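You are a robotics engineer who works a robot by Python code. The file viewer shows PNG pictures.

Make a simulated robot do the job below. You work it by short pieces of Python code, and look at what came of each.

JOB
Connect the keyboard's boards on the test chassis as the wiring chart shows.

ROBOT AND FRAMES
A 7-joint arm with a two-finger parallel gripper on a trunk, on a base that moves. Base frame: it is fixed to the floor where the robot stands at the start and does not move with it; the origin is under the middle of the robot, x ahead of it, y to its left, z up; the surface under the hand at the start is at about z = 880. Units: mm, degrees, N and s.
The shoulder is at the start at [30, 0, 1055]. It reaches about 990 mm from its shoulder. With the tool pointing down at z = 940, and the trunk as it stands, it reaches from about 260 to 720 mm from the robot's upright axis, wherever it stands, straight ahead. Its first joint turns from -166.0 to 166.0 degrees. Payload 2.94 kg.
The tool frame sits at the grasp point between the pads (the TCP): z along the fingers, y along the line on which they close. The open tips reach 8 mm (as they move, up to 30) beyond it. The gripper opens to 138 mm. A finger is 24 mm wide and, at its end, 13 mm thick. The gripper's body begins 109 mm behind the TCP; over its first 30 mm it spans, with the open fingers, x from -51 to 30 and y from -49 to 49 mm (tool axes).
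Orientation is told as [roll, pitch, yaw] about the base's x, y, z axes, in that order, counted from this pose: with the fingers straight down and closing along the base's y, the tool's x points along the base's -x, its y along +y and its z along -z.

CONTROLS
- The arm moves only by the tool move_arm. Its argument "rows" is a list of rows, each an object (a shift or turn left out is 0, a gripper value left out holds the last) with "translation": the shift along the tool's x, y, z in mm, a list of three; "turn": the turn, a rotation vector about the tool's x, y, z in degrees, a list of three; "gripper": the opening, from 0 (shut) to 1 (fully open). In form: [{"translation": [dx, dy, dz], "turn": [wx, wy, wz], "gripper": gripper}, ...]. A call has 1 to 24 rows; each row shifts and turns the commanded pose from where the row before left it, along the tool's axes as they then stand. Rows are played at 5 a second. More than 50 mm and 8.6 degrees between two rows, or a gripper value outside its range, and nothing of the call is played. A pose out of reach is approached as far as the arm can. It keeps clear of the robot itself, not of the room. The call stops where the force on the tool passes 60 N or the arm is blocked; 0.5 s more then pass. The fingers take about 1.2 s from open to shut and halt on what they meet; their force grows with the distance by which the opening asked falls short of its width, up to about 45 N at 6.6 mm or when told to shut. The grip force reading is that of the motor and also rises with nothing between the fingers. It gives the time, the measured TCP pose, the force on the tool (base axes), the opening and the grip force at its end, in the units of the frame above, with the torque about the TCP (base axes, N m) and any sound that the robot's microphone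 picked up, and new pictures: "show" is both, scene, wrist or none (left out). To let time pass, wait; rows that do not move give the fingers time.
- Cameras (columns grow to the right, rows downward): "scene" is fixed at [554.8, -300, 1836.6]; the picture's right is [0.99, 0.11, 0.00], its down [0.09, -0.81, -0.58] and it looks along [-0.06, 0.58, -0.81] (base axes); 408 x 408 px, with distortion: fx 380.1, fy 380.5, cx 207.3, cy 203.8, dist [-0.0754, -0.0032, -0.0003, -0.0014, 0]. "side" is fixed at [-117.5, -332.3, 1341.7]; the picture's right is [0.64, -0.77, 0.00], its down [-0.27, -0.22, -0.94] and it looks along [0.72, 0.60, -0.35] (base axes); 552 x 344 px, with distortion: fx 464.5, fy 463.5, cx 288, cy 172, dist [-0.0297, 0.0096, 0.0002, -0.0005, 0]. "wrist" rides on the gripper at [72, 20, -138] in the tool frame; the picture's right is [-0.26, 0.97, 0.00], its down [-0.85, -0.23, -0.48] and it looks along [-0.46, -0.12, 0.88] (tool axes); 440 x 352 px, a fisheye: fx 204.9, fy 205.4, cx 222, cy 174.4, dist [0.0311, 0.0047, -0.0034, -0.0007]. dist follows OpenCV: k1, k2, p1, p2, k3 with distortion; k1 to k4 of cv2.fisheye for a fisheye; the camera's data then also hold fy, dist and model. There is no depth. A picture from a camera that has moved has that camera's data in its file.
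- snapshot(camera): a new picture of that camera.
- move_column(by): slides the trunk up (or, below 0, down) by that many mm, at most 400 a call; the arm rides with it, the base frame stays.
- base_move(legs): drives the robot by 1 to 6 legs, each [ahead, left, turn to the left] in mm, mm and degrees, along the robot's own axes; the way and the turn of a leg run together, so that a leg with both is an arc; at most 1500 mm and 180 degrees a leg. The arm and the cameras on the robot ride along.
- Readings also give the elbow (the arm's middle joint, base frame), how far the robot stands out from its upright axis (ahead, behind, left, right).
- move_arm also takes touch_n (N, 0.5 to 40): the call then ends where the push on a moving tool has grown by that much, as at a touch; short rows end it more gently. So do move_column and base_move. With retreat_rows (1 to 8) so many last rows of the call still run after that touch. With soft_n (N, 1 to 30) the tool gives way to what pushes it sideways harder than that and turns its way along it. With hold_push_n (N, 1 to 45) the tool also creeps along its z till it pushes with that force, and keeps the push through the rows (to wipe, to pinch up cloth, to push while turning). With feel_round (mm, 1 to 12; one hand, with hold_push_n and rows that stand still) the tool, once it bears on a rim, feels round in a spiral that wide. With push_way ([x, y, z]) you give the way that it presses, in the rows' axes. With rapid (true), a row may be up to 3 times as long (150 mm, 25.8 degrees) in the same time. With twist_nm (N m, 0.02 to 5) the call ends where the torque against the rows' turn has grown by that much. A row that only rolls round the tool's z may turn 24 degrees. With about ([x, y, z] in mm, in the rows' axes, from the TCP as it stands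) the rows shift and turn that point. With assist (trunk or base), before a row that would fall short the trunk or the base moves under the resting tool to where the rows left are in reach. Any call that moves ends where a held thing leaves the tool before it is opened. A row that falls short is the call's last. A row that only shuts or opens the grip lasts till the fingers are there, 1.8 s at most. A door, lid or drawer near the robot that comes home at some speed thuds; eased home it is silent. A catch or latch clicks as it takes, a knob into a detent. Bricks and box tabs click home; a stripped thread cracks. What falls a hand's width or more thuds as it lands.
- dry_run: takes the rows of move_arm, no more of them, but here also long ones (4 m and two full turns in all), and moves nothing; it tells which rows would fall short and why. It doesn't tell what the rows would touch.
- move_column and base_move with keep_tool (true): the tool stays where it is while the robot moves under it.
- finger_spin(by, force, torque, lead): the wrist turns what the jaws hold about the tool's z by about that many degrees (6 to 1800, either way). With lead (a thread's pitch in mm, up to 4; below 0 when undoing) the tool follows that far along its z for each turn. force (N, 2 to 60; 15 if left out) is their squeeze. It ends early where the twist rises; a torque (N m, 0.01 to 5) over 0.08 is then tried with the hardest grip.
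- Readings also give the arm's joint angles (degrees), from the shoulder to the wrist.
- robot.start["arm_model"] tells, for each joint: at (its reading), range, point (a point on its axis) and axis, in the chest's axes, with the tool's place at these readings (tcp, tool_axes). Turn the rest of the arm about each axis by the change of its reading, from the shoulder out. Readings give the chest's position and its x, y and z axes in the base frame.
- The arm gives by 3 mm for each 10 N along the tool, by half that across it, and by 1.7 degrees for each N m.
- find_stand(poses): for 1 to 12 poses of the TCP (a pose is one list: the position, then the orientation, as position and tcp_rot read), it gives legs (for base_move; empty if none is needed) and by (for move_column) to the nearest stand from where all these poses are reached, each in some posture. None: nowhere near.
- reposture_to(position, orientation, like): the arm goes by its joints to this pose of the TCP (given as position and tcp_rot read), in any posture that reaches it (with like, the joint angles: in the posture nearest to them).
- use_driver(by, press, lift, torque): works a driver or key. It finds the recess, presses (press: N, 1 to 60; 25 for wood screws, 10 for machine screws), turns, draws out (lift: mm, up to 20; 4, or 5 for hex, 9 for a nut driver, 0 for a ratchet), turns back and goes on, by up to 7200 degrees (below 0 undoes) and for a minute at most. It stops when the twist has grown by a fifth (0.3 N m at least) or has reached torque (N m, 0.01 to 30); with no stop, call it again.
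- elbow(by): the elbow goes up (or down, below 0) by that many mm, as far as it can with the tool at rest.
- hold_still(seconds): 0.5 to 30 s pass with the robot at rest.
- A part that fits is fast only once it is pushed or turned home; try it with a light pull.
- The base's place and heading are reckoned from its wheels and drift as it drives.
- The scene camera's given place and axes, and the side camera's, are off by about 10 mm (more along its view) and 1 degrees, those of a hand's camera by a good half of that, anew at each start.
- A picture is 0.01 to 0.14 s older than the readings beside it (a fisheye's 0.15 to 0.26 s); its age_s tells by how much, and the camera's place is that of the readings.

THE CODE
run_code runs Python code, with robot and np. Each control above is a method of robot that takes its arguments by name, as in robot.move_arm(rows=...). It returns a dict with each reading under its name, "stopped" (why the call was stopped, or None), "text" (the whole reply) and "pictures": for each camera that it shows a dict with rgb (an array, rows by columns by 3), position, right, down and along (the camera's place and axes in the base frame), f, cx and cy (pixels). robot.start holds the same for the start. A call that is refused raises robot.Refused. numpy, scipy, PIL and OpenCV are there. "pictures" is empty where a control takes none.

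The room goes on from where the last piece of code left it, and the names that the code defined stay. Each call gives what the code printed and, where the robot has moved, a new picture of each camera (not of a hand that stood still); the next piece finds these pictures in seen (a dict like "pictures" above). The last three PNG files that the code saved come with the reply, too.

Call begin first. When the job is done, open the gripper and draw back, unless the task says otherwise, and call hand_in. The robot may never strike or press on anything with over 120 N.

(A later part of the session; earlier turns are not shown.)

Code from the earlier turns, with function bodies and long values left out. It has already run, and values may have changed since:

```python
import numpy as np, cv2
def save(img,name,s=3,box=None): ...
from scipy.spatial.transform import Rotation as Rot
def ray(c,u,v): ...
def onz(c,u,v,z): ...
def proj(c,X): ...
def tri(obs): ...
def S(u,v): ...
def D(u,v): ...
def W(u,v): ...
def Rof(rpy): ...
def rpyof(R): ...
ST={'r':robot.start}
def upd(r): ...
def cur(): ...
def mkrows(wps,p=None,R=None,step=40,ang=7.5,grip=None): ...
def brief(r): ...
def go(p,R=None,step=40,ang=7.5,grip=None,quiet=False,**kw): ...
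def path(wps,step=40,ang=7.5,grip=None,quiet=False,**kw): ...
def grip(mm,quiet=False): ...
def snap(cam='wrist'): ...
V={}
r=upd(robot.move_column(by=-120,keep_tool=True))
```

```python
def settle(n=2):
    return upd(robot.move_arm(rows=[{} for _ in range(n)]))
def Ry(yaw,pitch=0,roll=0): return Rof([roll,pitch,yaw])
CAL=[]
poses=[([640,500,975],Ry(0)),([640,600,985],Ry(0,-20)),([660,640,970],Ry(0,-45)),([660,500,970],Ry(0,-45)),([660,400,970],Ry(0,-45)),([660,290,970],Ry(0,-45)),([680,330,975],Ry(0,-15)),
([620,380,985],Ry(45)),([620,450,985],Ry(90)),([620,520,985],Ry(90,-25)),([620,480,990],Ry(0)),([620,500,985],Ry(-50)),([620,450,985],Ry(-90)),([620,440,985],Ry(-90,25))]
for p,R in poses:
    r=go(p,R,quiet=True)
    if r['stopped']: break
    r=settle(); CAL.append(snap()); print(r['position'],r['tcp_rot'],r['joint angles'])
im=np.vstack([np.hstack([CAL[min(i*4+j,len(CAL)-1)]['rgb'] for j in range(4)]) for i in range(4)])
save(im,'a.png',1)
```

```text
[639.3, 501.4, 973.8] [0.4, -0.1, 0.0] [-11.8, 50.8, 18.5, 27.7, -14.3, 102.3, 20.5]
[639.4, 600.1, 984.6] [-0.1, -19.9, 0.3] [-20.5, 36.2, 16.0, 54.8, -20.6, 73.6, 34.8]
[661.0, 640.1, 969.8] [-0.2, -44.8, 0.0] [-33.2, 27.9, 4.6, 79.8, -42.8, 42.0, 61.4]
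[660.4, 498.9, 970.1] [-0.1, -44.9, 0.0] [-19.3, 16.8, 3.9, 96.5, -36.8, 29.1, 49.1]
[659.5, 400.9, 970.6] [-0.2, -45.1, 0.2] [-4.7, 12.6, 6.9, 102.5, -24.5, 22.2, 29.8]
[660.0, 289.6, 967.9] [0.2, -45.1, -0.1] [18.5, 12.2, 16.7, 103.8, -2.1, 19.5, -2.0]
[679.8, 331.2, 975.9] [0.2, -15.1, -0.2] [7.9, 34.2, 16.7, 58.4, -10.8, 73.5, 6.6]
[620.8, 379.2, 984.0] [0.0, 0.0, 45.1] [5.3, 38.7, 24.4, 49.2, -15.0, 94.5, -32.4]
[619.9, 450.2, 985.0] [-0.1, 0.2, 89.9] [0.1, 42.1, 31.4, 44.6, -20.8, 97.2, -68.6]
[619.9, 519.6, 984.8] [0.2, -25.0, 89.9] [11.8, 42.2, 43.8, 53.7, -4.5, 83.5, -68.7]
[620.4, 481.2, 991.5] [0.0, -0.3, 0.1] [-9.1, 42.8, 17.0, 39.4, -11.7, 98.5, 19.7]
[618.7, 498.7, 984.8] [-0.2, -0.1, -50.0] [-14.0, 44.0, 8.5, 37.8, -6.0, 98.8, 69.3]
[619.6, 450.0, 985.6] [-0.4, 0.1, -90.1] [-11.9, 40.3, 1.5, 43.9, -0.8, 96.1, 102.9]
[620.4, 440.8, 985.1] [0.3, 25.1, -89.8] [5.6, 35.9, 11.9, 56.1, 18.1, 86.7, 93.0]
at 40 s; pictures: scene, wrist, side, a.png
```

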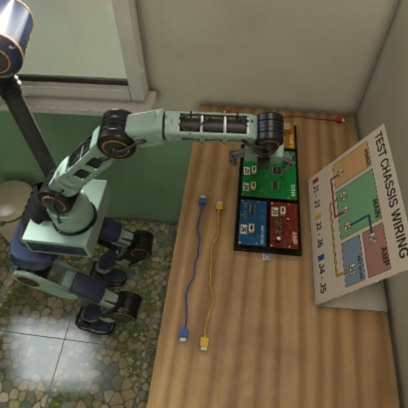

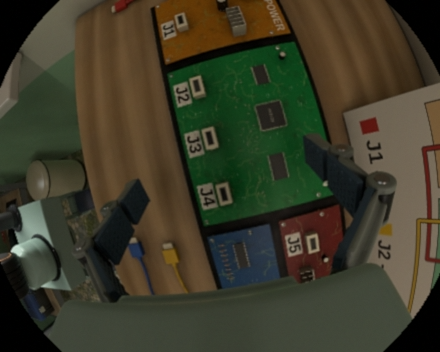

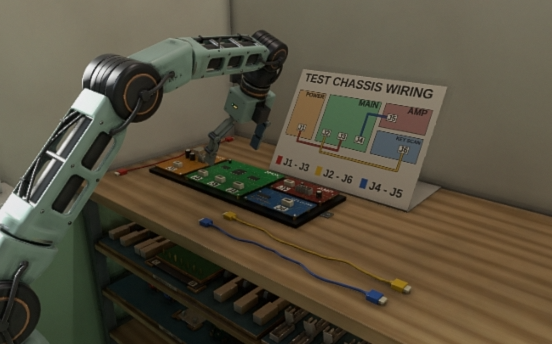

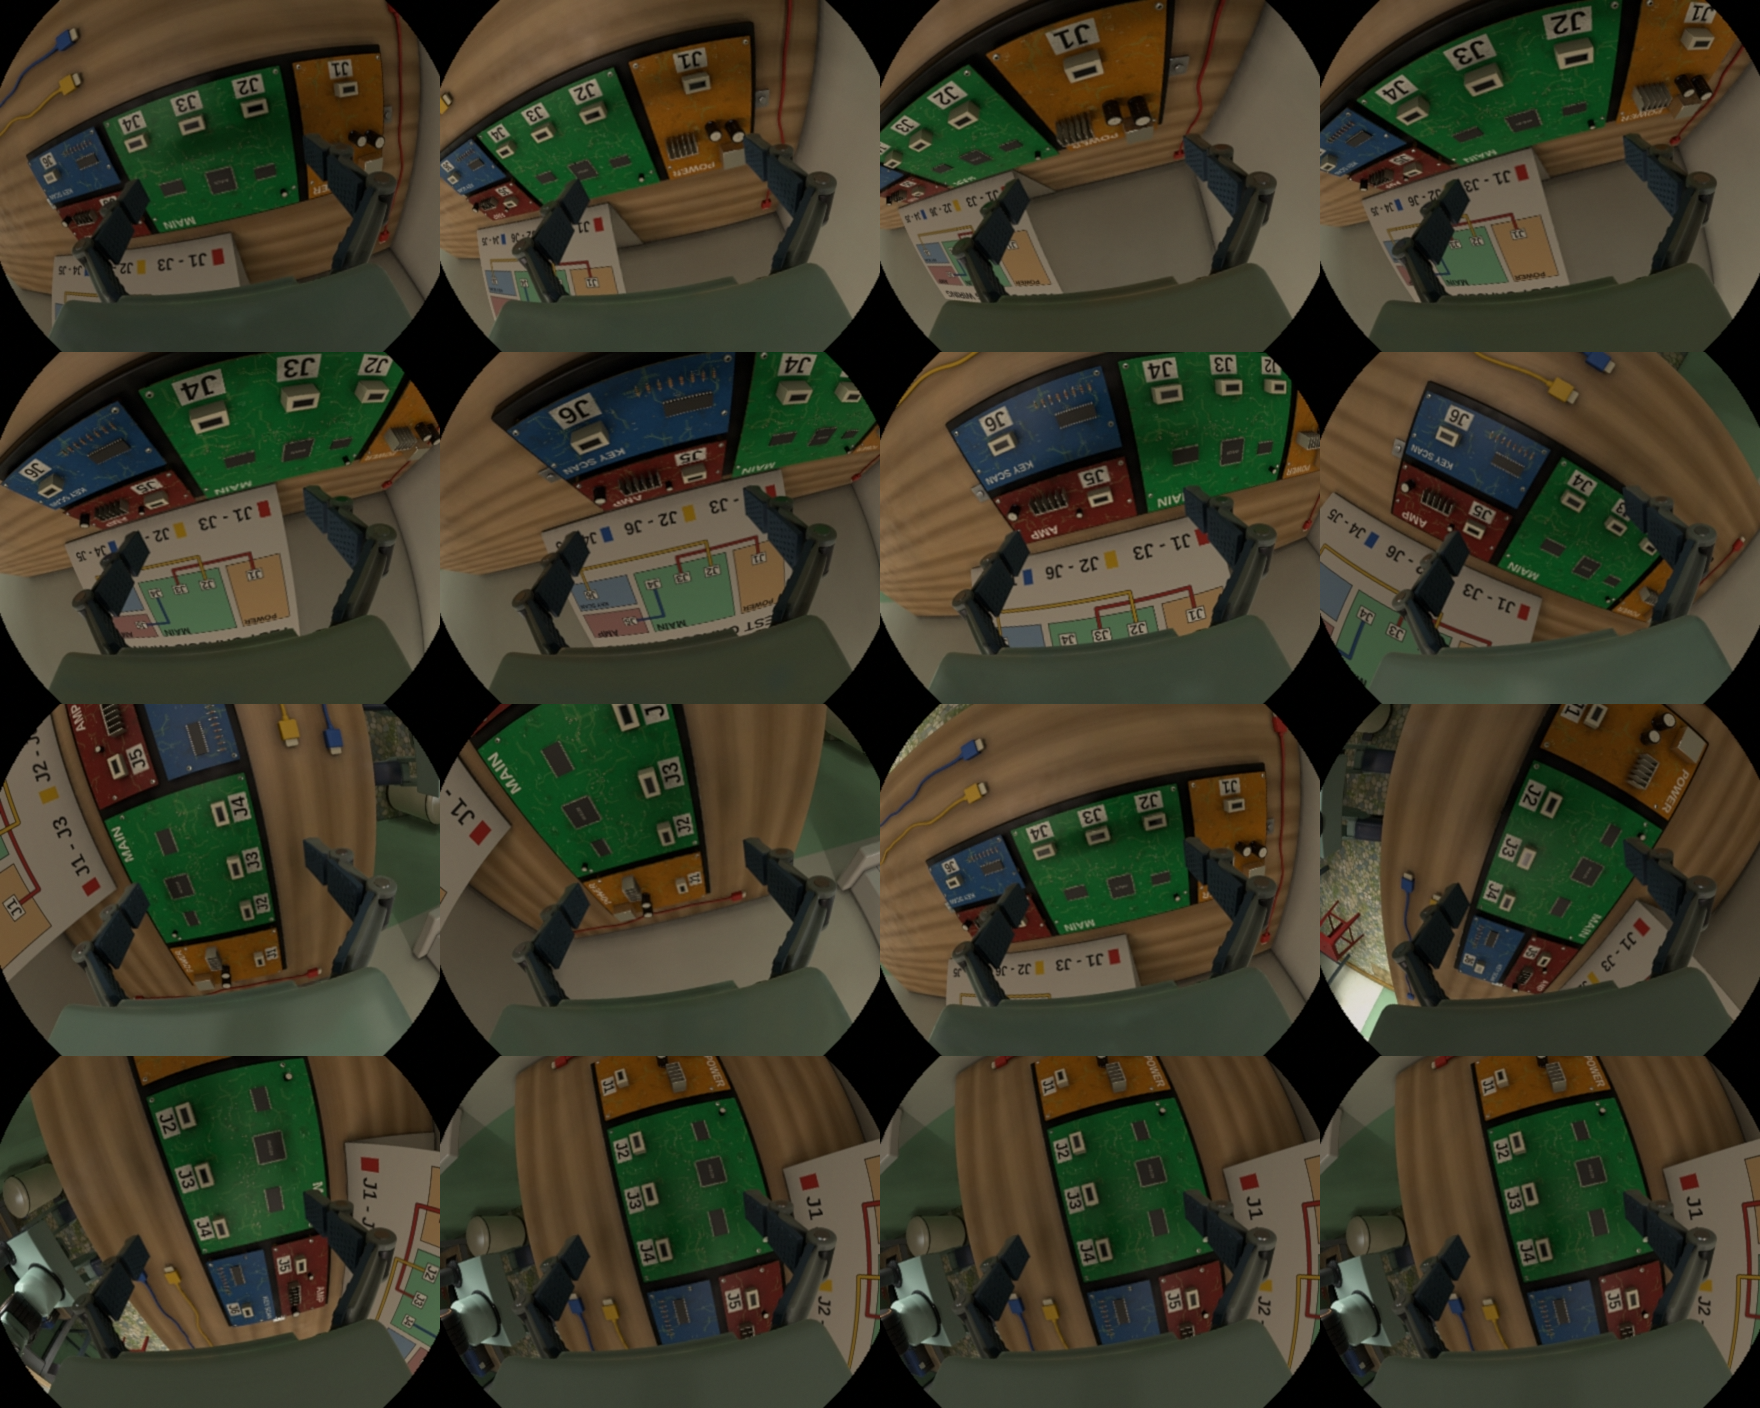

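```python
def plane_img(c,O,ex,ey,w,h,res):
    # image whose pixel (i,j) is O+ex*(j-w/2)*res+ey*(i-h/2)*res
    jj,ii=np.meshgrid(np.arange(w)-w/2,np.arange(h)-h/2)
    X=np.array(O,float)+jj.reshape(-1,1)*res*np.array(ex,float)+ii.reshape(-1,1)*res*np.array(ey,float)
    uv=proj(c,X).astype(np.float32).reshape(h,w,2)
    return cv2.remap(np.ascontiguousarray(c['rgb']),uv[...,0],uv[...,1],cv2.INTER_CUBIC)
def top(c,x,y,z,w=100,h=100,res=0.25,gridstep=0,gain=1.0):
    # view from above: right = -y, up = +x
    W_,H_=int(w/res),int(h/res)
    im=plane_img(c,[x,y,z],[0,-1,0],[-1,0,0],W_,H_,res)
    im=np.clip(im.astype(float)*gain,0,255).astype(np.uint8)
    if gridstep:
        for gy in np.arange(np.ceil((y-w/2)/gridstep)*gridstep,y+w/2,gridstep):
            u=int(round(W_/2-(gy-y)/res)); cv2.line(im,(u,0),(u,8),(255,255,0),1); cv2.putText(im,'%d'%gy,(u-12,20),0,0.35,(255,255,0),1)
            for gx in np.arange(np.ceil((x-h/2)/gridstep)*gridstep,x+h/2,gridstep):
                v=int(round(H_/2-(gx-x)/res)); cv2.circle(im,(u,v),1,(0,255,255),-1)
        for gx in np.arange(np.ceil((x-h/2)/gridstep)*gridstep,x+h/2,gridstep):
            v=int(round(H_/2-(gx-x)/res)); cv2.line(im,(0,v),(8,v),(255,255,0),1); cv2.putText(im,'%d'%gx,(10,v+4),0,0.35,(255,255,0),1)
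    return im
ims=[top(CAL[i],660,490,900,560,220,0.4,20,1.4) for i in (0,6,12)]
save(np.vstack(ims),'a.png',1)
c=CAL[0]; p,R=c['tcp']
print(R.T@(c['position']-p),R.T@c['right'],R.T@c['down'],R.T@c['along'])
for c in CAL: p,R=c['tcp']; print(R.T@(c['position']-p),np.round(R.T@c['along'],4).tolist())
```

```text
[  72.06   19.87 -139.49] [-0.26  0.97  0.  ] [-0.85 -0.23 -0.48] [-0.46 -0.13  0.88]
[  72.06   19.87 -139.49] [-0.4615, -0.1257, 0.8782]
[  71.9    18.86 -138.69] [-0.4577, -0.1252, 0.8803]
[  72.68   18.21 -139.18] [-0.4596, -0.1241, 0.8793]
[  71.59   19.96 -138.72] [-0.4607, -0.1236, 0.879]
[  72.47   19.44 -138.24] [-0.459, -0.1261, 0.8794]
[  72.05   20.02 -137.97] [-0.4601, -0.1251, 0.879]
[  71.71   19.02 -139.02] [-0.46, -0.1257, 0.879]
[  72.23   20.35 -139.2 ] [-0.4614, -0.1236, 0.8786]
[  73.22   19.43 -139.78] [-0.4587, -0.124, 0.8799]
[  71.21   19.47 -139.28] [-0.4586, -0.1242, 0.8799]
[  73.14   18.23 -140.08] [-0.4595, -0.125, 0.8793]
[  71.66   20.56 -138.1 ] [-0.457, -0.128, 0.8802]
[  71.98   19.51 -138.51] [-0.4588, -0.1223, 0.8801]
[  72.27   21.55 -138.3 ] [-0.4599, -0.1236, 0.8794]
at 40 s; pictures: a.png
```

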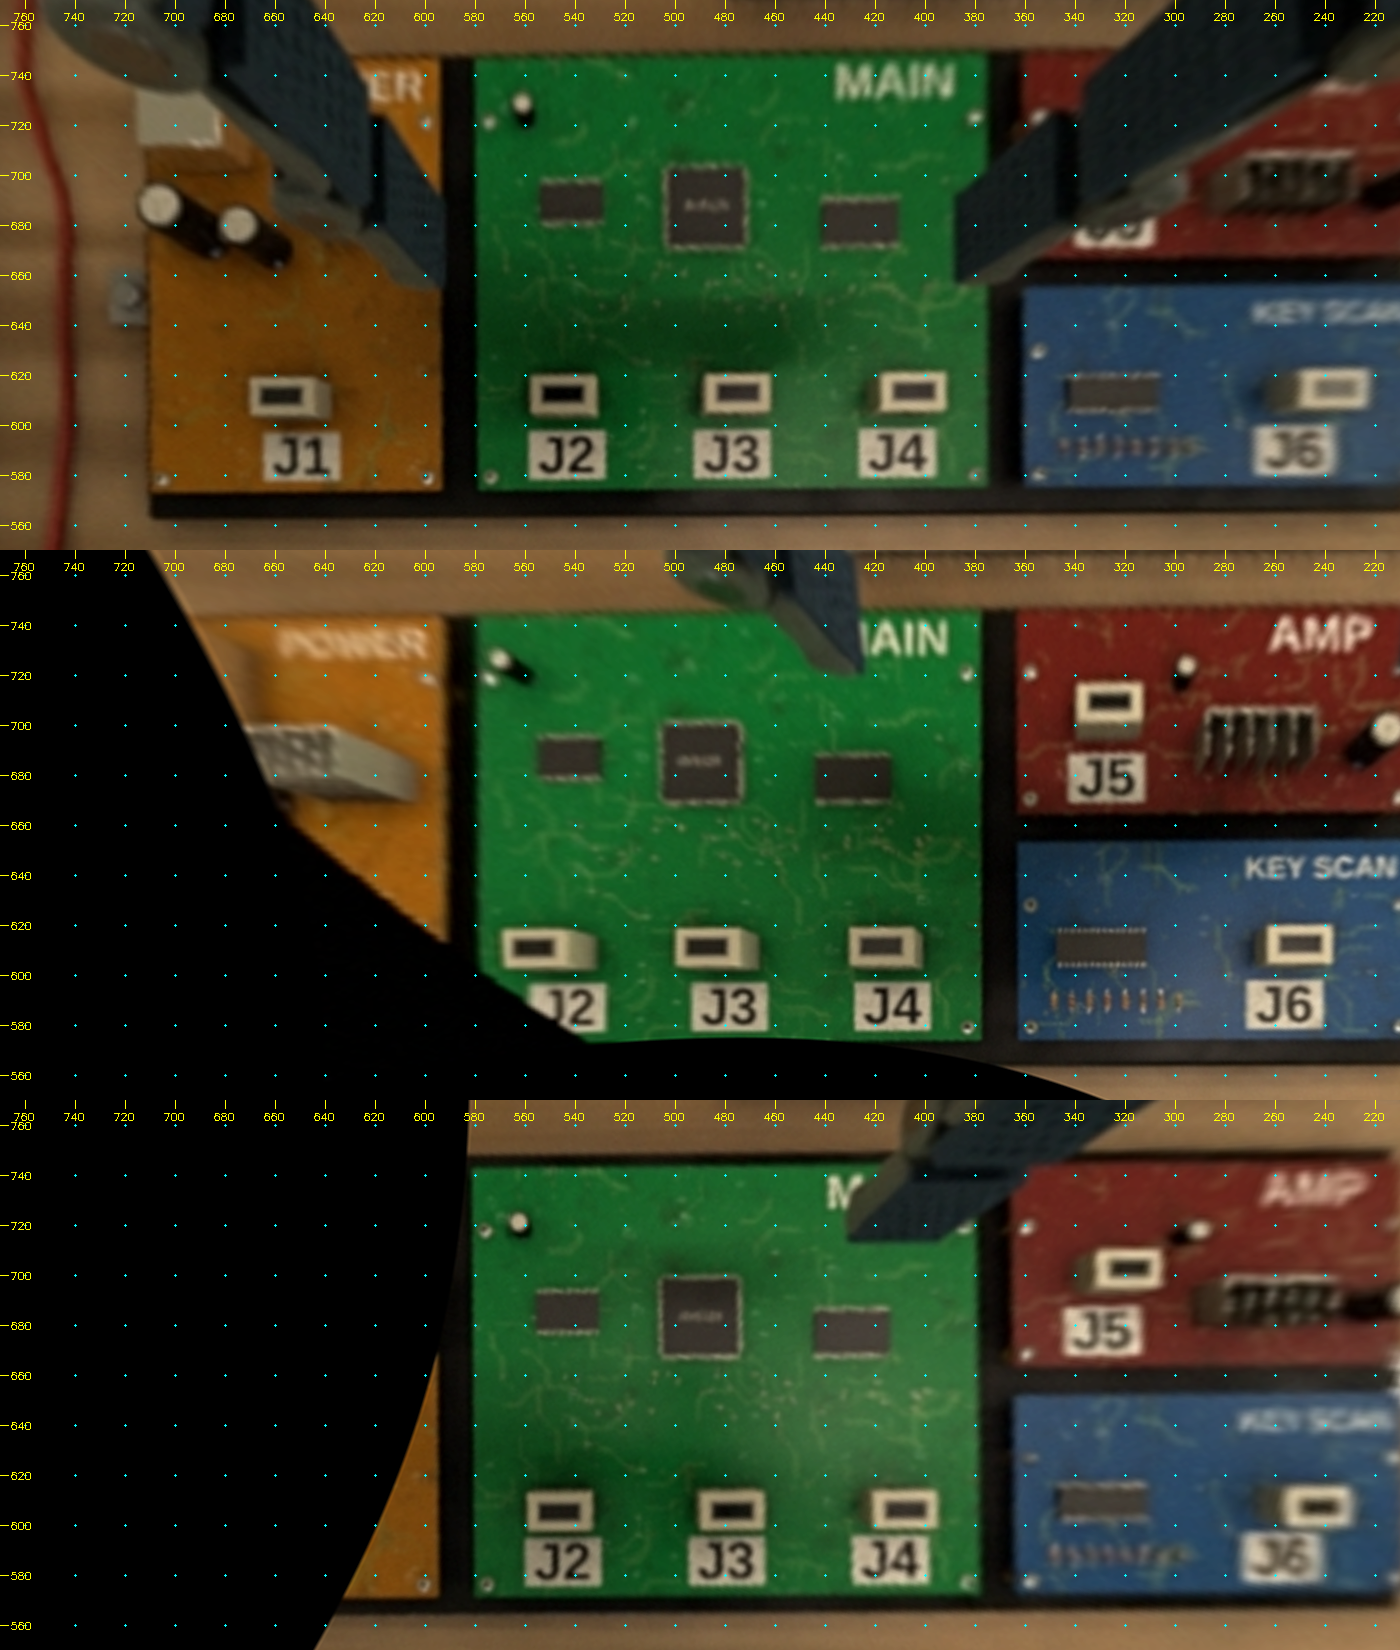

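```python
from scipy.optimize import least_squares
# mask of gripper in the wrist image (open fingers)
mask=np.zeros((352,440),np.uint8); cv2.circle(mask,(222,174),218,255,-1)
for poly in ([(130,176),(143,176),(153,200),(135,240),(122,268),(135,296),(95,305),(68,245),(98,203)],[(300,132),(322,130),(355,142),(358,168),(400,172),(398,215),(372,265),(325,280),(345,220),(300,168)],[(0,352),(45,320),(60,295),(290,272),(380,258),(440,330),(440,352)]):
    cv2.fillPoly(mask,[np.array(poly,np.int32)],0)
FE={'L1':([587,650,900],(36,24),0),'L2':([588,543,900],(36,24),0),'L3':([589,477,900],(36,24),0),'L4':([589,411,900],(36,24),0),'L5':([679,327,900],(36,24),6),'L6':([589,256,900],(36,24),6),
'C1':([689,542,902],(36,28),0),'C2':([687,488,902],(42,42),0),'C3':([681,426,902],(40,28),0),'C4':([611,329,902],(42,22),6),'TM':([737,412,900],(50,18),0),'TK':([643,238,900],(66,14),6),'TA':([736,241,900],(44,18),6)}
SK={'J1':[611,650,914],'J2':[611,543,914],'J3':[611,477,914],'J4':[612,411,914],'J5':[700,327,914],'J6':[612,256,914]}
def gray(im): return cv2.cvtColor(im,cv2.COLOR_RGB2GRAY).astype(np.float32)
def visible(c,X,w,h):
    cs=np.array([[X[0]+a*h/2,X[1]+b*w/2,X[2]] for a in(-1,0,1) for b in(-1,0,1)])
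    uv=proj(c,cs)
    return all(3<u<436 and 3<v<348 and mask[int(v),int(u)] for u,v in uv)
def match(c,X,T,res=0.25,m=10):
    h,w=T.shape
    im=gray(top(c,*X,w*res+2*m,h*res+2*m,res))
    s=cv2.matchTemplate(im,T,cv2.TM_CCOEFF_NORMED); _,mx,_,(j,i)=cv2.minMaxLoc(s)
    if not(0<i<s.shape[0]-1 and 0<j<s.shape[1]-1): return None,0
    dj=0.5*(s[i,j-1]-s[i,j+1])/(s[i,j-1]-2*mx+s[i,j+1]); di=0.5*(s[i-1,j]-s[i+1,j])/(s[i-1,j]-2*mx+s[i+1,j])
    return np.array([X[0]-((i+di)*res-m),X[1]-((j+dj)*res-m),X[2]]),mx
def slotT(res=0.25,W_=23,H_=13,sw=16,sh=6):
    jj,ii=np.meshgrid(np.arange(int(W_/res))-W_/res/2,np.arange(int(H_/res))-H_/res/2)
    T=np.where((abs(jj*res)<=sw/2)&(abs(ii*res)<=sh/2),0,1).astype(np.float32)
    return cv2.GaussianBlur(T,(0,0),0.7/res)
OBS=[]
for k,(X,(w,h),ref) in FE.items():
    T=gray(top(CAL[ref],*X,w,h,0.25))
    for i,c in enumerate(CAL):
        if visible(c,X,w,h):
            Y,s=match(c,X,T)
            if s>0.75: OBS.append((k,i,proj(c,Y)[0],s))
for k,X in SK.items():
    for i,c in enumerate(CAL):
        if visible(c,X,30,20):
            Y,s=match(c,X,slotT(),m=8)
            if s>0.8: OBS.append((k,i,proj(c,Y)[0],s))
names=list(FE)+list(SK); X0=np.array([FE[k][0] for k in FE]+[SK[k] for k in SK],float)
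print(len(OBS),{k:sum(o[0]==k for o in OBS) for k in names})
def camM(c): return np.stack([c['right'],c['down'],c['along']],1)
Mt=Rot.from_matrix([c['tcp'][1].T@camM(c) for c in CAL]).mean().as_matrix(); pt=np.mean([c['tcp'][1].T@(c['position']-c['tcp'][0]) for c in CAL],0)
def corr(c,x,mode):
    if mode==0: M=camM(c); p=c['position']
    else: M=c['tcp'][1]@Mt; p=c['tcp'][0]+c['tcp'][1]@pt
    d=dict(c); M2=M@Rot.from_rotvec(np.radians(x[3:6])).as_matrix()
    d['position']=p+M@x[:3]; d['right'],d['down'],d['along']=M2.T
    return d
def resid(x,mode):
    cs=[corr(c,x,mode) for c in CAL]; X=x[6:].reshape(-1,3)
    return np.concatenate([proj(cs[i],X[names.index(k)])[0]-uv for k,i,uv,s in OBS]+[0.001*(X-X0).ravel()])
SOL={}
for mode in(0,1):
    s=least_squares(resid,np.r_[np.zeros(6),X0.ravel()],args=(mode,),loss='soft_l1',f_scale=0.7); SOL[mode]=s.x
    print(mode,s.x[:6],np.sqrt(np.mean(s.fun[:2*len(OBS)]**2)))
    for k,X in zip(names,s.x[6:].reshape(-1,3)): print('  ',k,X)
```

```text
177 {'L1': 7, 'L2': 9, 'L3': 9, 'L4': 11, 'L5': 10, 'L6': 8, 'C1': 12, 'C2': 11, 'C3': 13, 'C4': 8, 'TM': 8, 'TK': 9, 'TA': 6, 'J1': 7, 'J2': 10, 'J3': 11, 'J4': 12, 'J5': 8, 'J6': 8}
0 [0.94 1.2  0.28 0.14 0.19 0.59] 0.4843667080325402
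   L1 [588.64 649.81 902.69]
   L2 [588.85 543.99 902.91]
   L3 [589.61 479.46 903.59]
   L4 [588.97 414.75 903.14]
   L5 [678.46 329.41 902.86]
   L6 [588.91 260.51 903.24]
   C1 [689.09 542.46 904.11]
   C2 [685.79 489.5  905.34]
   C3 [680.1  428.37 903.92]
   C4 [611.61 331.46 904.61]
   TM [733.79 414.97 903.18]
   TK [642.19 242.53 902.9 ]
   TA [733.22 244.89 902.81]
   J1 [610.67 649.17 914.87]
   J2 [610.53 544.36 915.4 ]
   J3 [610.59 479.73 915.37]
   J4 [610.44 414.81 915.12]
   J5 [700.07 329.72 914.87]
   J6 [609.85 260.46 915.07]
1 [ 1.88  0.98  0.03  0.18 -0.02  0.56] 0.4149826469047402
   L1 [588.71 651.29 901.89]
   L2 [588.55 544.63 902.2 ]
   L3 [588.96 479.63 902.77]
   L4 [588.26 415.3  903.34]
   L5 [677.59 329.61 902.89]
   L6 [588.2  260.57 903.29]
   C1 [688.88 542.94 903.27]
   C2 [685.35 489.65 904.8 ]
   C3 [679.49 428.5  903.55]
   C4 [610.71 332.37 905.53]
   TM [733.67 415.04 902.49]
   TK [641.42 242.51 902.67]
   TA [732.49 244.77 902.81]
   J1 [610.67 650.57 914.24]
   J2 [610.31 544.92 914.6 ]
   J3 [610.01 480.18 915.2 ]
   J4 [609.79 415.27 915.16]
   J5 [699.1  330.26 915.21]
   J6 [609.08 260.6  915.  ]
at 40 s; pictures: none, as the robot has not moved
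```

```python
def corr(c,x,mode):
    M0=camM(c); p0=c['position']; M1=c['tcp'][1]@Mt; p1=c['tcp'][0]+c['tcp'][1]@pt
    M=M0@Rot.from_rotvec(Rot.from_matrix(M0.T@M1).as_rotvec()*mode).as_matrix(); p=p0*(1-mode)+p1*mode
    d=dict(c); M2=M@Rot.from_rotvec(np.radians(x[3:6])).as_matrix()
    d['position']=p+M@x[:3]; d['right'],d['down'],d['along']=M2.T
    return d
for mode in(0.4,0.6,0.8):
    s=least_squares(resid,SOL[1],args=(mode,),loss='soft_l1',f_scale=0.7); SOL[mode]=s.x
    print(mode,s.x[:6],np.sqrt(np.mean(s.fun[:2*len(OBS)]**2)))
XC=SOL[0.6][:6]
def fix(c): return corr(c,XC,0.6)
# refine with per-view pose freedom
def pert(c,x):
    d=dict(c); M=camM(c); M2=M@Rot.from_rotvec(np.radians(x[3:6])).as_matrix()
    d['position']=c['position']+x[:3]; d['right'],d['down'],d['along']=M2.T; return d
FC=[fix(c) for c in CAL]; n=len(names)
def res2(x):
    X=x[:3*n].reshape(-1,3); D_=x[3*n:].reshape(-1,6); cs=[pert(c,d) for c,d in zip(FC,D_)]
    return np.concatenate([(proj(cs[i],X[names.index(k)])[0]-uv)/0.2 for k,i,uv,s in OBS]+[(D_/[.5,.5,.5,.1,.1,.1]).ravel()])
s=least_squares(res2,np.r_[SOL[0.6][6:],np.zeros(6*len(CAL))],loss='soft_l1')
print(np.sqrt(np.mean(s.fun[:2*len(OBS)]**2))*0.2)
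MAP=dict(zip(names,s.x[:3*n].reshape(-1,3))); DV=s.x[3*n:].reshape(-1,6); print(DV)
for k in names: print(k,MAP[k])
FC=[pert(c,d) for c,d in zip(FC,DV)]
TEMPL={}
for k,(X,(w,h),ref) in FE.items(): TEMPL[k]=(gray(top(FC[ref],*MAP[k],w,h,0.25)),w,h)
save(np.hstack([top(FC[i],*MAP[k],40,40,0.1,5,1.4) for i,k in((2,'J1'),(3,'J3'),(5,'J6'))]),'a.png',1)
go([520,400,1000],Ry(-90,0)); grip(40)
go([485,380,965],Ry(-90,0)); settle(); V['d']=fix(snap())
save(V['d']['rgb'],'b.png',3)
save(top(V['d'],485,345,892,120,120,0.125,10,1.4),'c.png',1)
```

```text
0.4 [1.37 1.11 0.21 0.15 0.08 0.58] 0.3405367778750352
0.6 [1.56 1.05 0.16 0.16 0.04 0.57] 0.3225942088665943
0.8 [1.72 1.   0.1  0.17 0.01 0.57] 0.3499585130400471
0.1054562069512085
[[ 0.04 -0.25 -0.58 -0.01 -0.02 -0.  ]
 [ 0.58  0.11  0.02 -0.03  0.01  0.05]
 [ 0.21 -0.23 -0.09  0.01 -0.03 -0.02]
 [-0.22  0.1  -0.49  0.01 -0.06 -0.06]
 [ 0.39 -0.08 -0.79  0.05  0.08 -0.01]
 [ 0.11  0.26  0.26 -0.    0.07 -0.06]
 [-0.16 -0.15 -0.22 -0.01  0.01  0.  ]
 [ 0.02 -0.12  0.43  0.01  0.02 -0.1 ]
 [-0.51  0.12  0.39  0.02  0.06 -0.05]
 [-0.36  0.06  0.63 -0.02  0.04  0.01]
 [-0.06 -0.26 -0.39  0.01 -0.03  0.08]
 [ 0.06  0.3   0.09  0.06  0.02  0.04]
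 [ 0.13  0.61  0.18  0.05  0.    0.03]
 [-0.18 -0.28  0.23  0.07 -0.07  0.01]]
L1 [588.67 650.42 902.63]
L2 [588.63 544.54 902.82]
L3 [588.99 479.71 902.97]
L4 [588.41 415.15 903.03]
L5 [677.82 329.75 902.79]
L6 [588.65 260.69 903.08]
C1 [688.71 542.8  903.6 ]
C2 [685.49 489.75 904.57]
C3 [679.54 428.61 903.53]
C4 [610.9  332.08 904.86]
TM [733.34 415.15 902.73]
TK [641.77 242.74 902.72]
TA [733.09 245.   902.63]
J1 [610.59 649.73 914.88]
J2 [610.28 544.79 914.9 ]
J3 [610.05 480.01 915.1 ]
J4 [609.88 415.23 915.06]
J5 [699.4  330.25 914.93]
J6 [609.51 260.78 915.  ]
t 41.7 pos [520.6, 398.9, 999.4] rot [0.1, 0.0, -90.1] F [-0.4, 0.2, 0.4] M [0.01, 0.03, 0.01] gap 138.0 ff 0.1 stop None
   > joints allow a turn about the tool's z of: [70.0, -310.0]
t 42.9 pos [520.6, 399.1, 999.5] rot [0.0, -0.1, -90.1] F [-0.2, -0.9, 0.9] M [0.01, -0.03, 0.04] gap 39.4 ff 0.3 stop None
   > mean force: [0.12, -0.08, -0.02]
   > joints allow a turn about the tool's z of: [70.0, -310.0]
t 43.7 pos [484.7, 379.1, 964.3] rot [0.1, 0.0, -90.1] F [0.2, 0.0, 1.0] M [0.05, 0.0, -0.01] gap 39.4 ff 0.4 stop None
   > joints allow a turn about the tool's z of: [70.0, -280.0]
at 44 s; pictures: scene, wrist, side, a.png, b.png, c.png
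```

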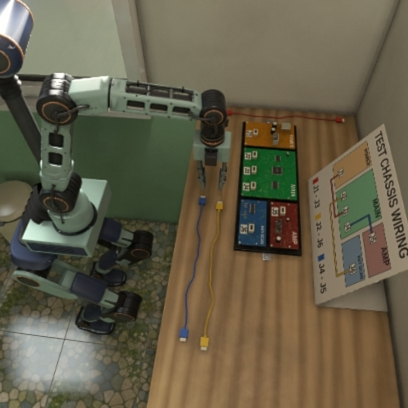

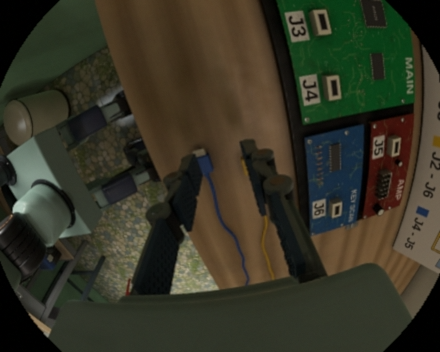

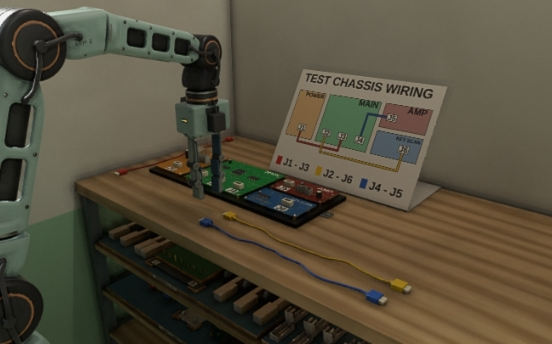

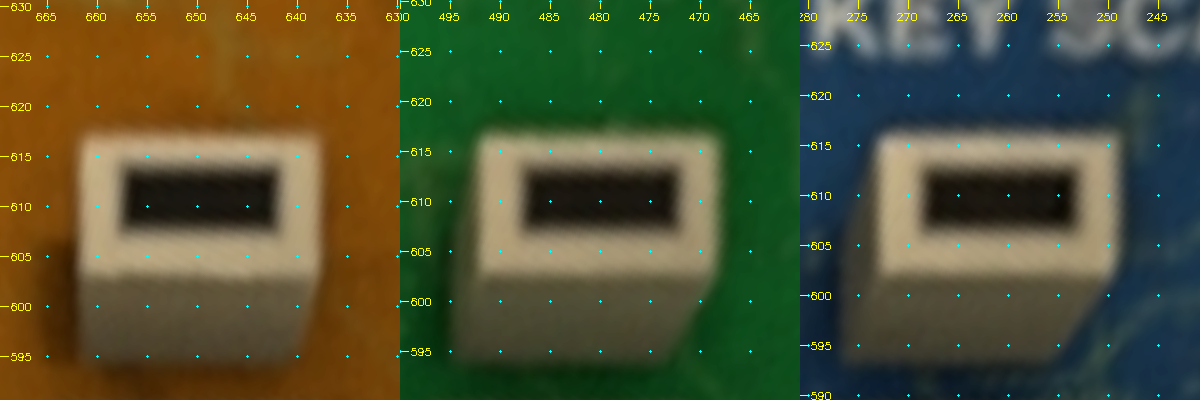

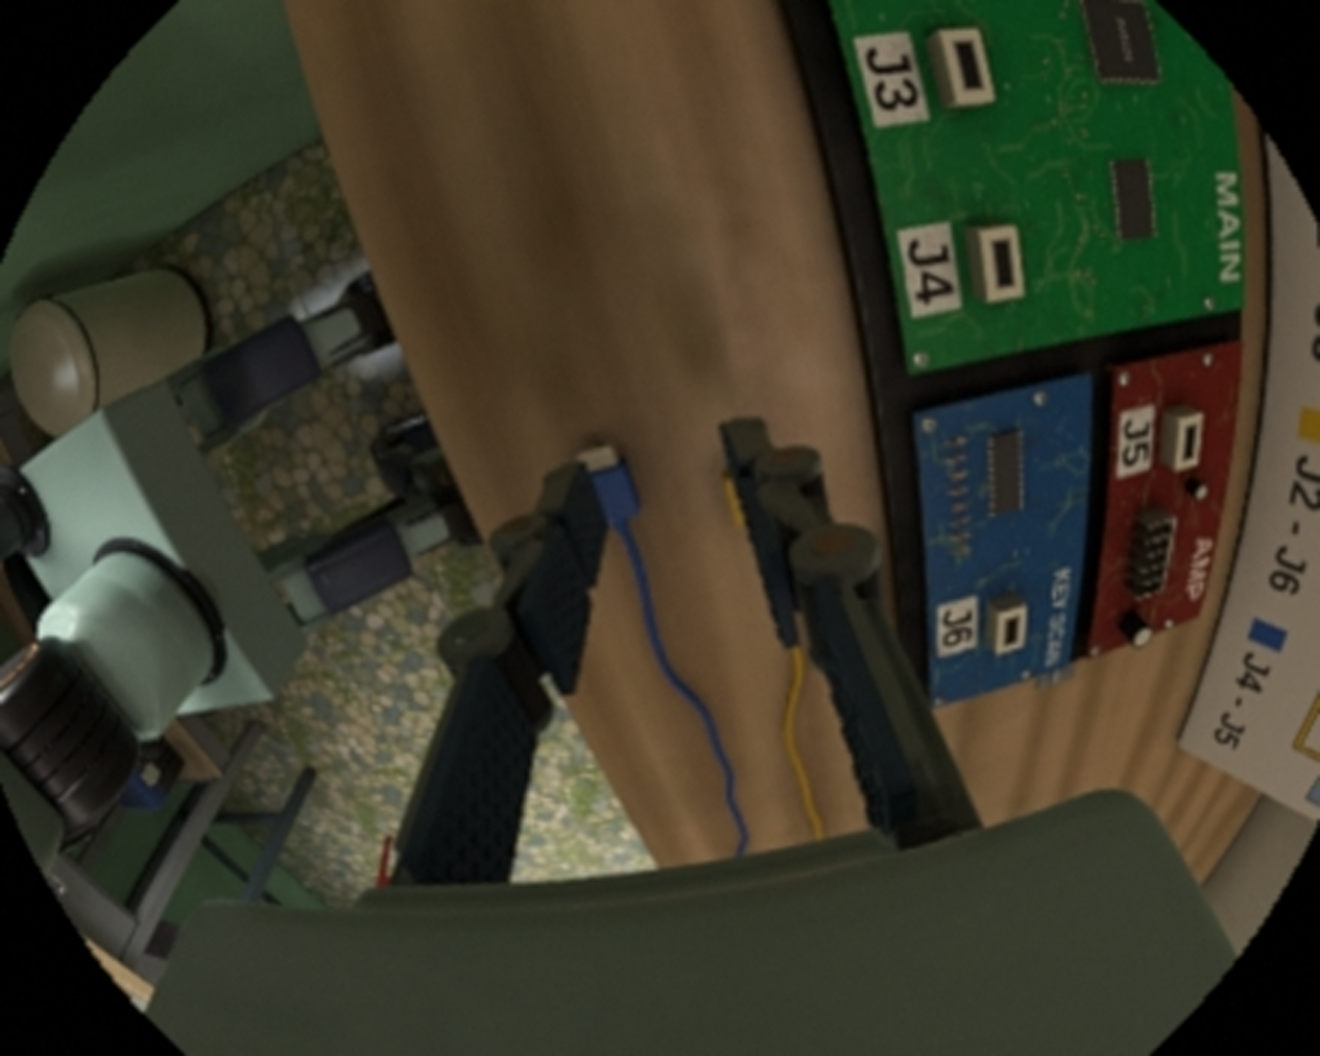

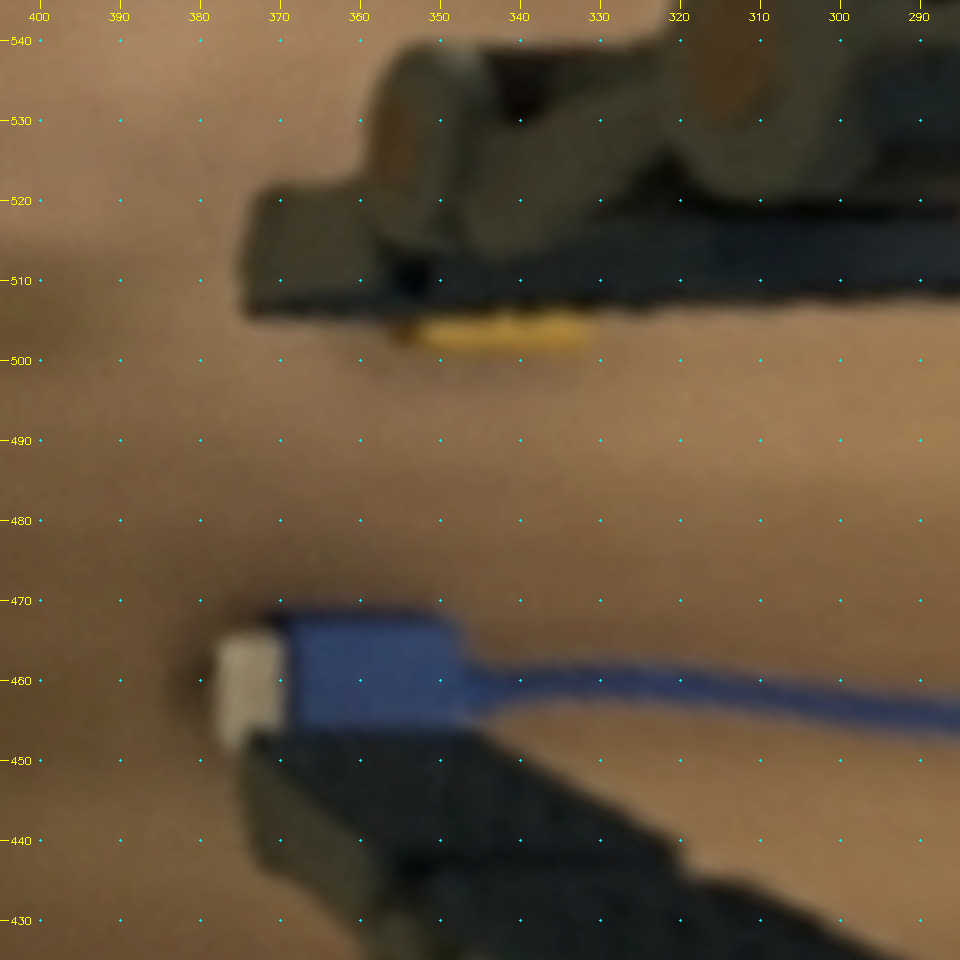

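```python
def toolcam(c):
    d=dict(c); M=Mt@Rot.from_rotvec(np.radians(XC[3:6])).as_matrix()
    d['position']=pt+Mt@XC[:3]; d['right'],d['down'],d['along']=M.T; return d
def gridview(c,O,ex,ey,w,h,res,step,gain=1.0,lab=(0,0)):
    W_,H_=int(w/res),int(h/res)
    im=np.clip(plane_img(c,O,ex,ey,W_,H_,res).astype(float)*gain,0,255).astype(np.uint8)
    for a in np.arange(np.ceil((lab[0]-w/2)/step)*step,lab[0]+w/2,step):
        u=int(round(W_/2+(a-lab[0])/res)); cv2.putText(im,'%d'%a,(u-8,12),0,0.35,(255,255,0),1)
        for b in np.arange(np.ceil((lab[1]-h/2)/step)*step,lab[1]+h/2,step):
            v=int(round(H_/2+(b-lab[1])/res)); cv2.circle(im,(u,v),1,(0,255,255),-1)
    for b in np.arange(np.ceil((lab[1]-h/2)/step)*step,lab[1]+h/2,step):
        v=int(round(H_/2+(b-lab[1])/res)); cv2.putText(im,'%d'%b,(2,v+4),0,0.35,(255,255,0),1)
    return im
tc=toolcam(V['d']); print(tc['position'])
a=gridview(tc,[0,-19.7,0],[1,0,0],[0,0,1],70,100,0.15,10,3)
b=gridview(toolcam(CAL[0]),[0,-69,0],[1,0,0],[0,0,1],70,100,0.15,10,3)
save(np.hstack([a,b]),'a.png',1)
go([490,290,950],Ry(-90,0)); settle(); V['e']=fix(snap())
grip(80,True)
go([540,330,945],Ry(0,-35)); settle(); V['f']=fix(snap())
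save(V['f']['rgb'],'b.png',3)
save(np.hstack([top(V[k],485,355,890,70,100,0.125,10,1.4) for k in 'ef']),'c.png',1)
```

```text
[  70.78   20.84 -139.26]
t 45.2 pos [490.2, 290.1, 949.8] rot [-0.1, 0.2, -89.7] F [0.0, 1.1, -0.2] M [0.01, -0.03, 0.0] gap 39.4 ff 0.5 stop None
   > joints allow a turn about the tool's z of: [90.0, -270.0]
t 49.5 pos [540.7, 331.1, 945.3] rot [0.1, -35.2, -0.1] F [-0.1, -0.1, 0.0] M [0.02, 0.05, 0.03] gap 79.6 ff 0.2 stop None
   > joints allow a turn about the tool's z of: [170.0, -170.0]
at 50 s; pictures: scene, wrist, side, a.png, b.png, c.png
```

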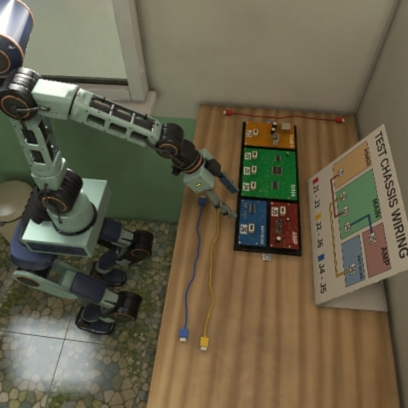

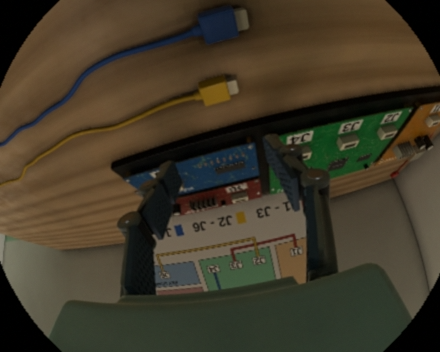

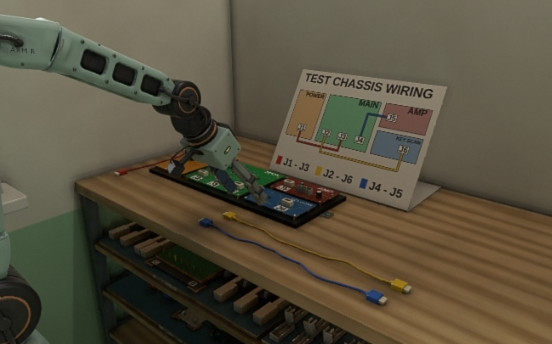

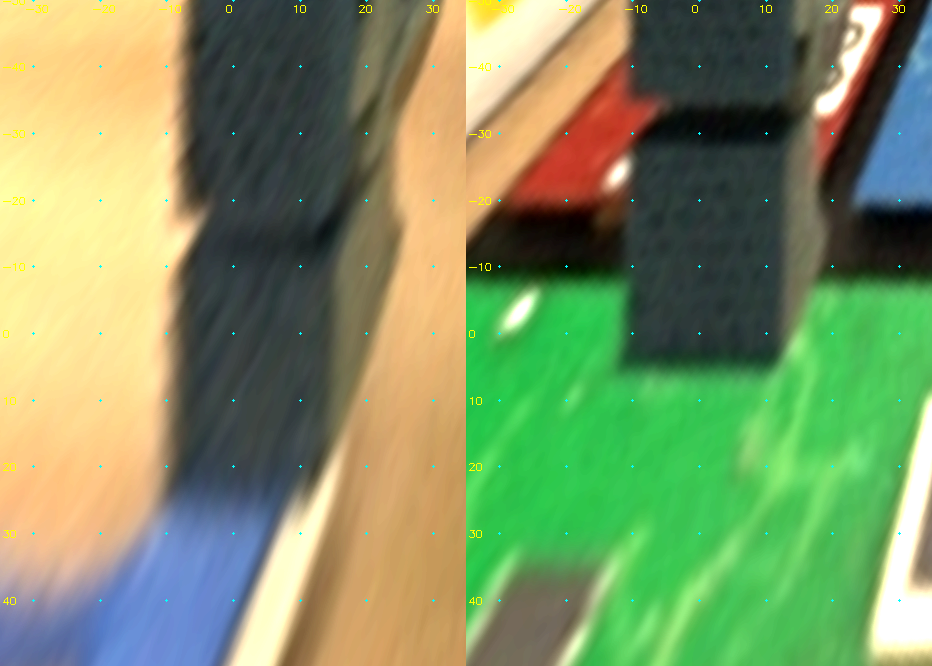

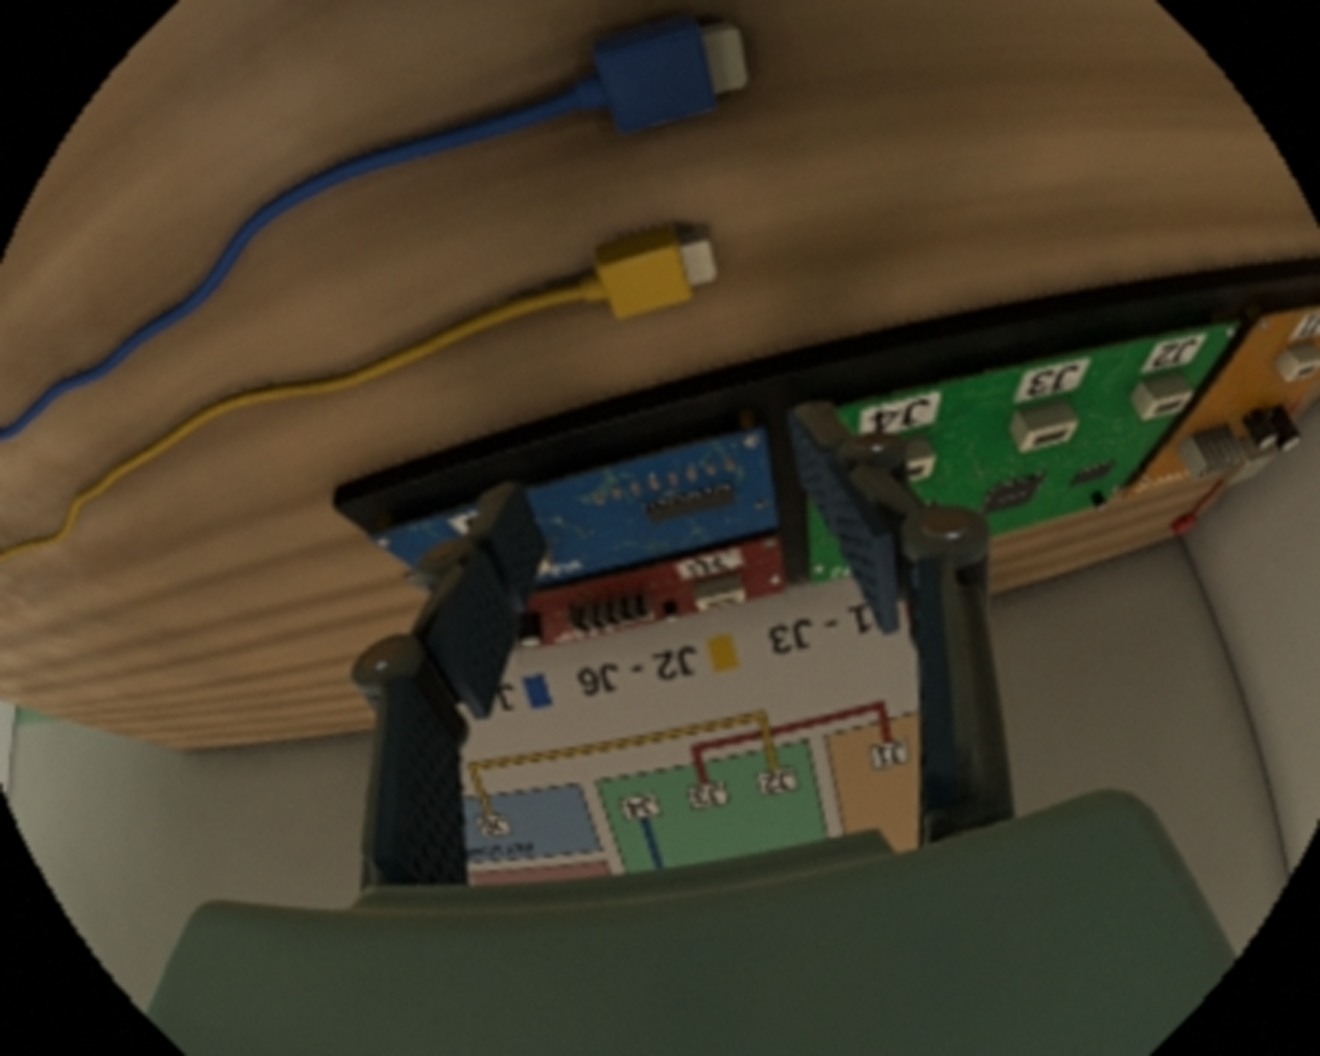

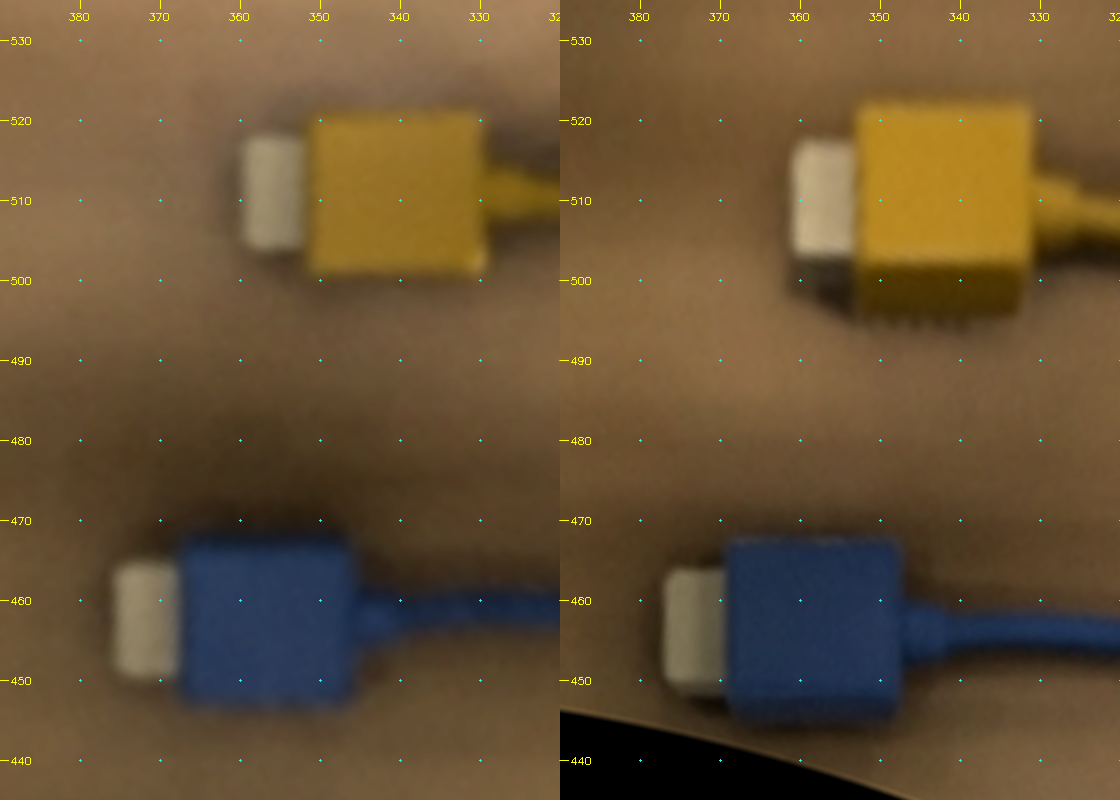

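```python
ZT=29.0; TABLE=880.0
def pickpose(cx,cy,head,zc,a0=-3,tilt=45):
    R=Ry(head-180,tilt); a=np.array([np.cos(np.radians(head)),np.sin(np.radians(head)),0])
    corner=np.array([cx,cy,zc])+a0*a
    return corner-R@np.array([-12,0,ZT]),R
def gop(p,R,n=2,tol=0.5,**kw):
    r=go(p,R,quiet=True,**kw)
    return r
def dry(wps):
    r=robot.dry_run(rows=mkrows(wps,step=400,ang=45)); print(r['text'])
p,R=pickpose(457.5,357.3,90,915)
print(p,rpyof(R))
dry([([480,330,1000],Ry(-45,0)),(p+[0,0,40],R),(p-[0,0,35],R)])
path([([480,330,1000],Ry(-45,0)),(p+[0,0,40],R),(p,R)],grip=34/138); settle()
c=fix(snap()); V['g']=c; print(ST['r']['joint angles'])
save(c['rgb'],'a.png',3); save(top(c,457.5,357,890,80,80,0.125,10,1.5),'b.png',1)
```

```text
[457.5  342.28 943.99] [  0.  45. -90.]
every row is in reach
t 54.0 pos [456.5, 341.9, 945.3] rot [-0.6, 45.3, -90.3] F [-0.3, 0.0, -0.9] M [0.04, 0.02, 0.0] gap 34.1 ff 0.1 stop None
   > joints allow a turn about the tool's z of: [120.0, -230.0]
[19.1, 16.3, -2.9, 101.5, 41.8, 85.1, 55.3]
at 54 s; pictures: scene, wrist, side, a.png, b.png
```

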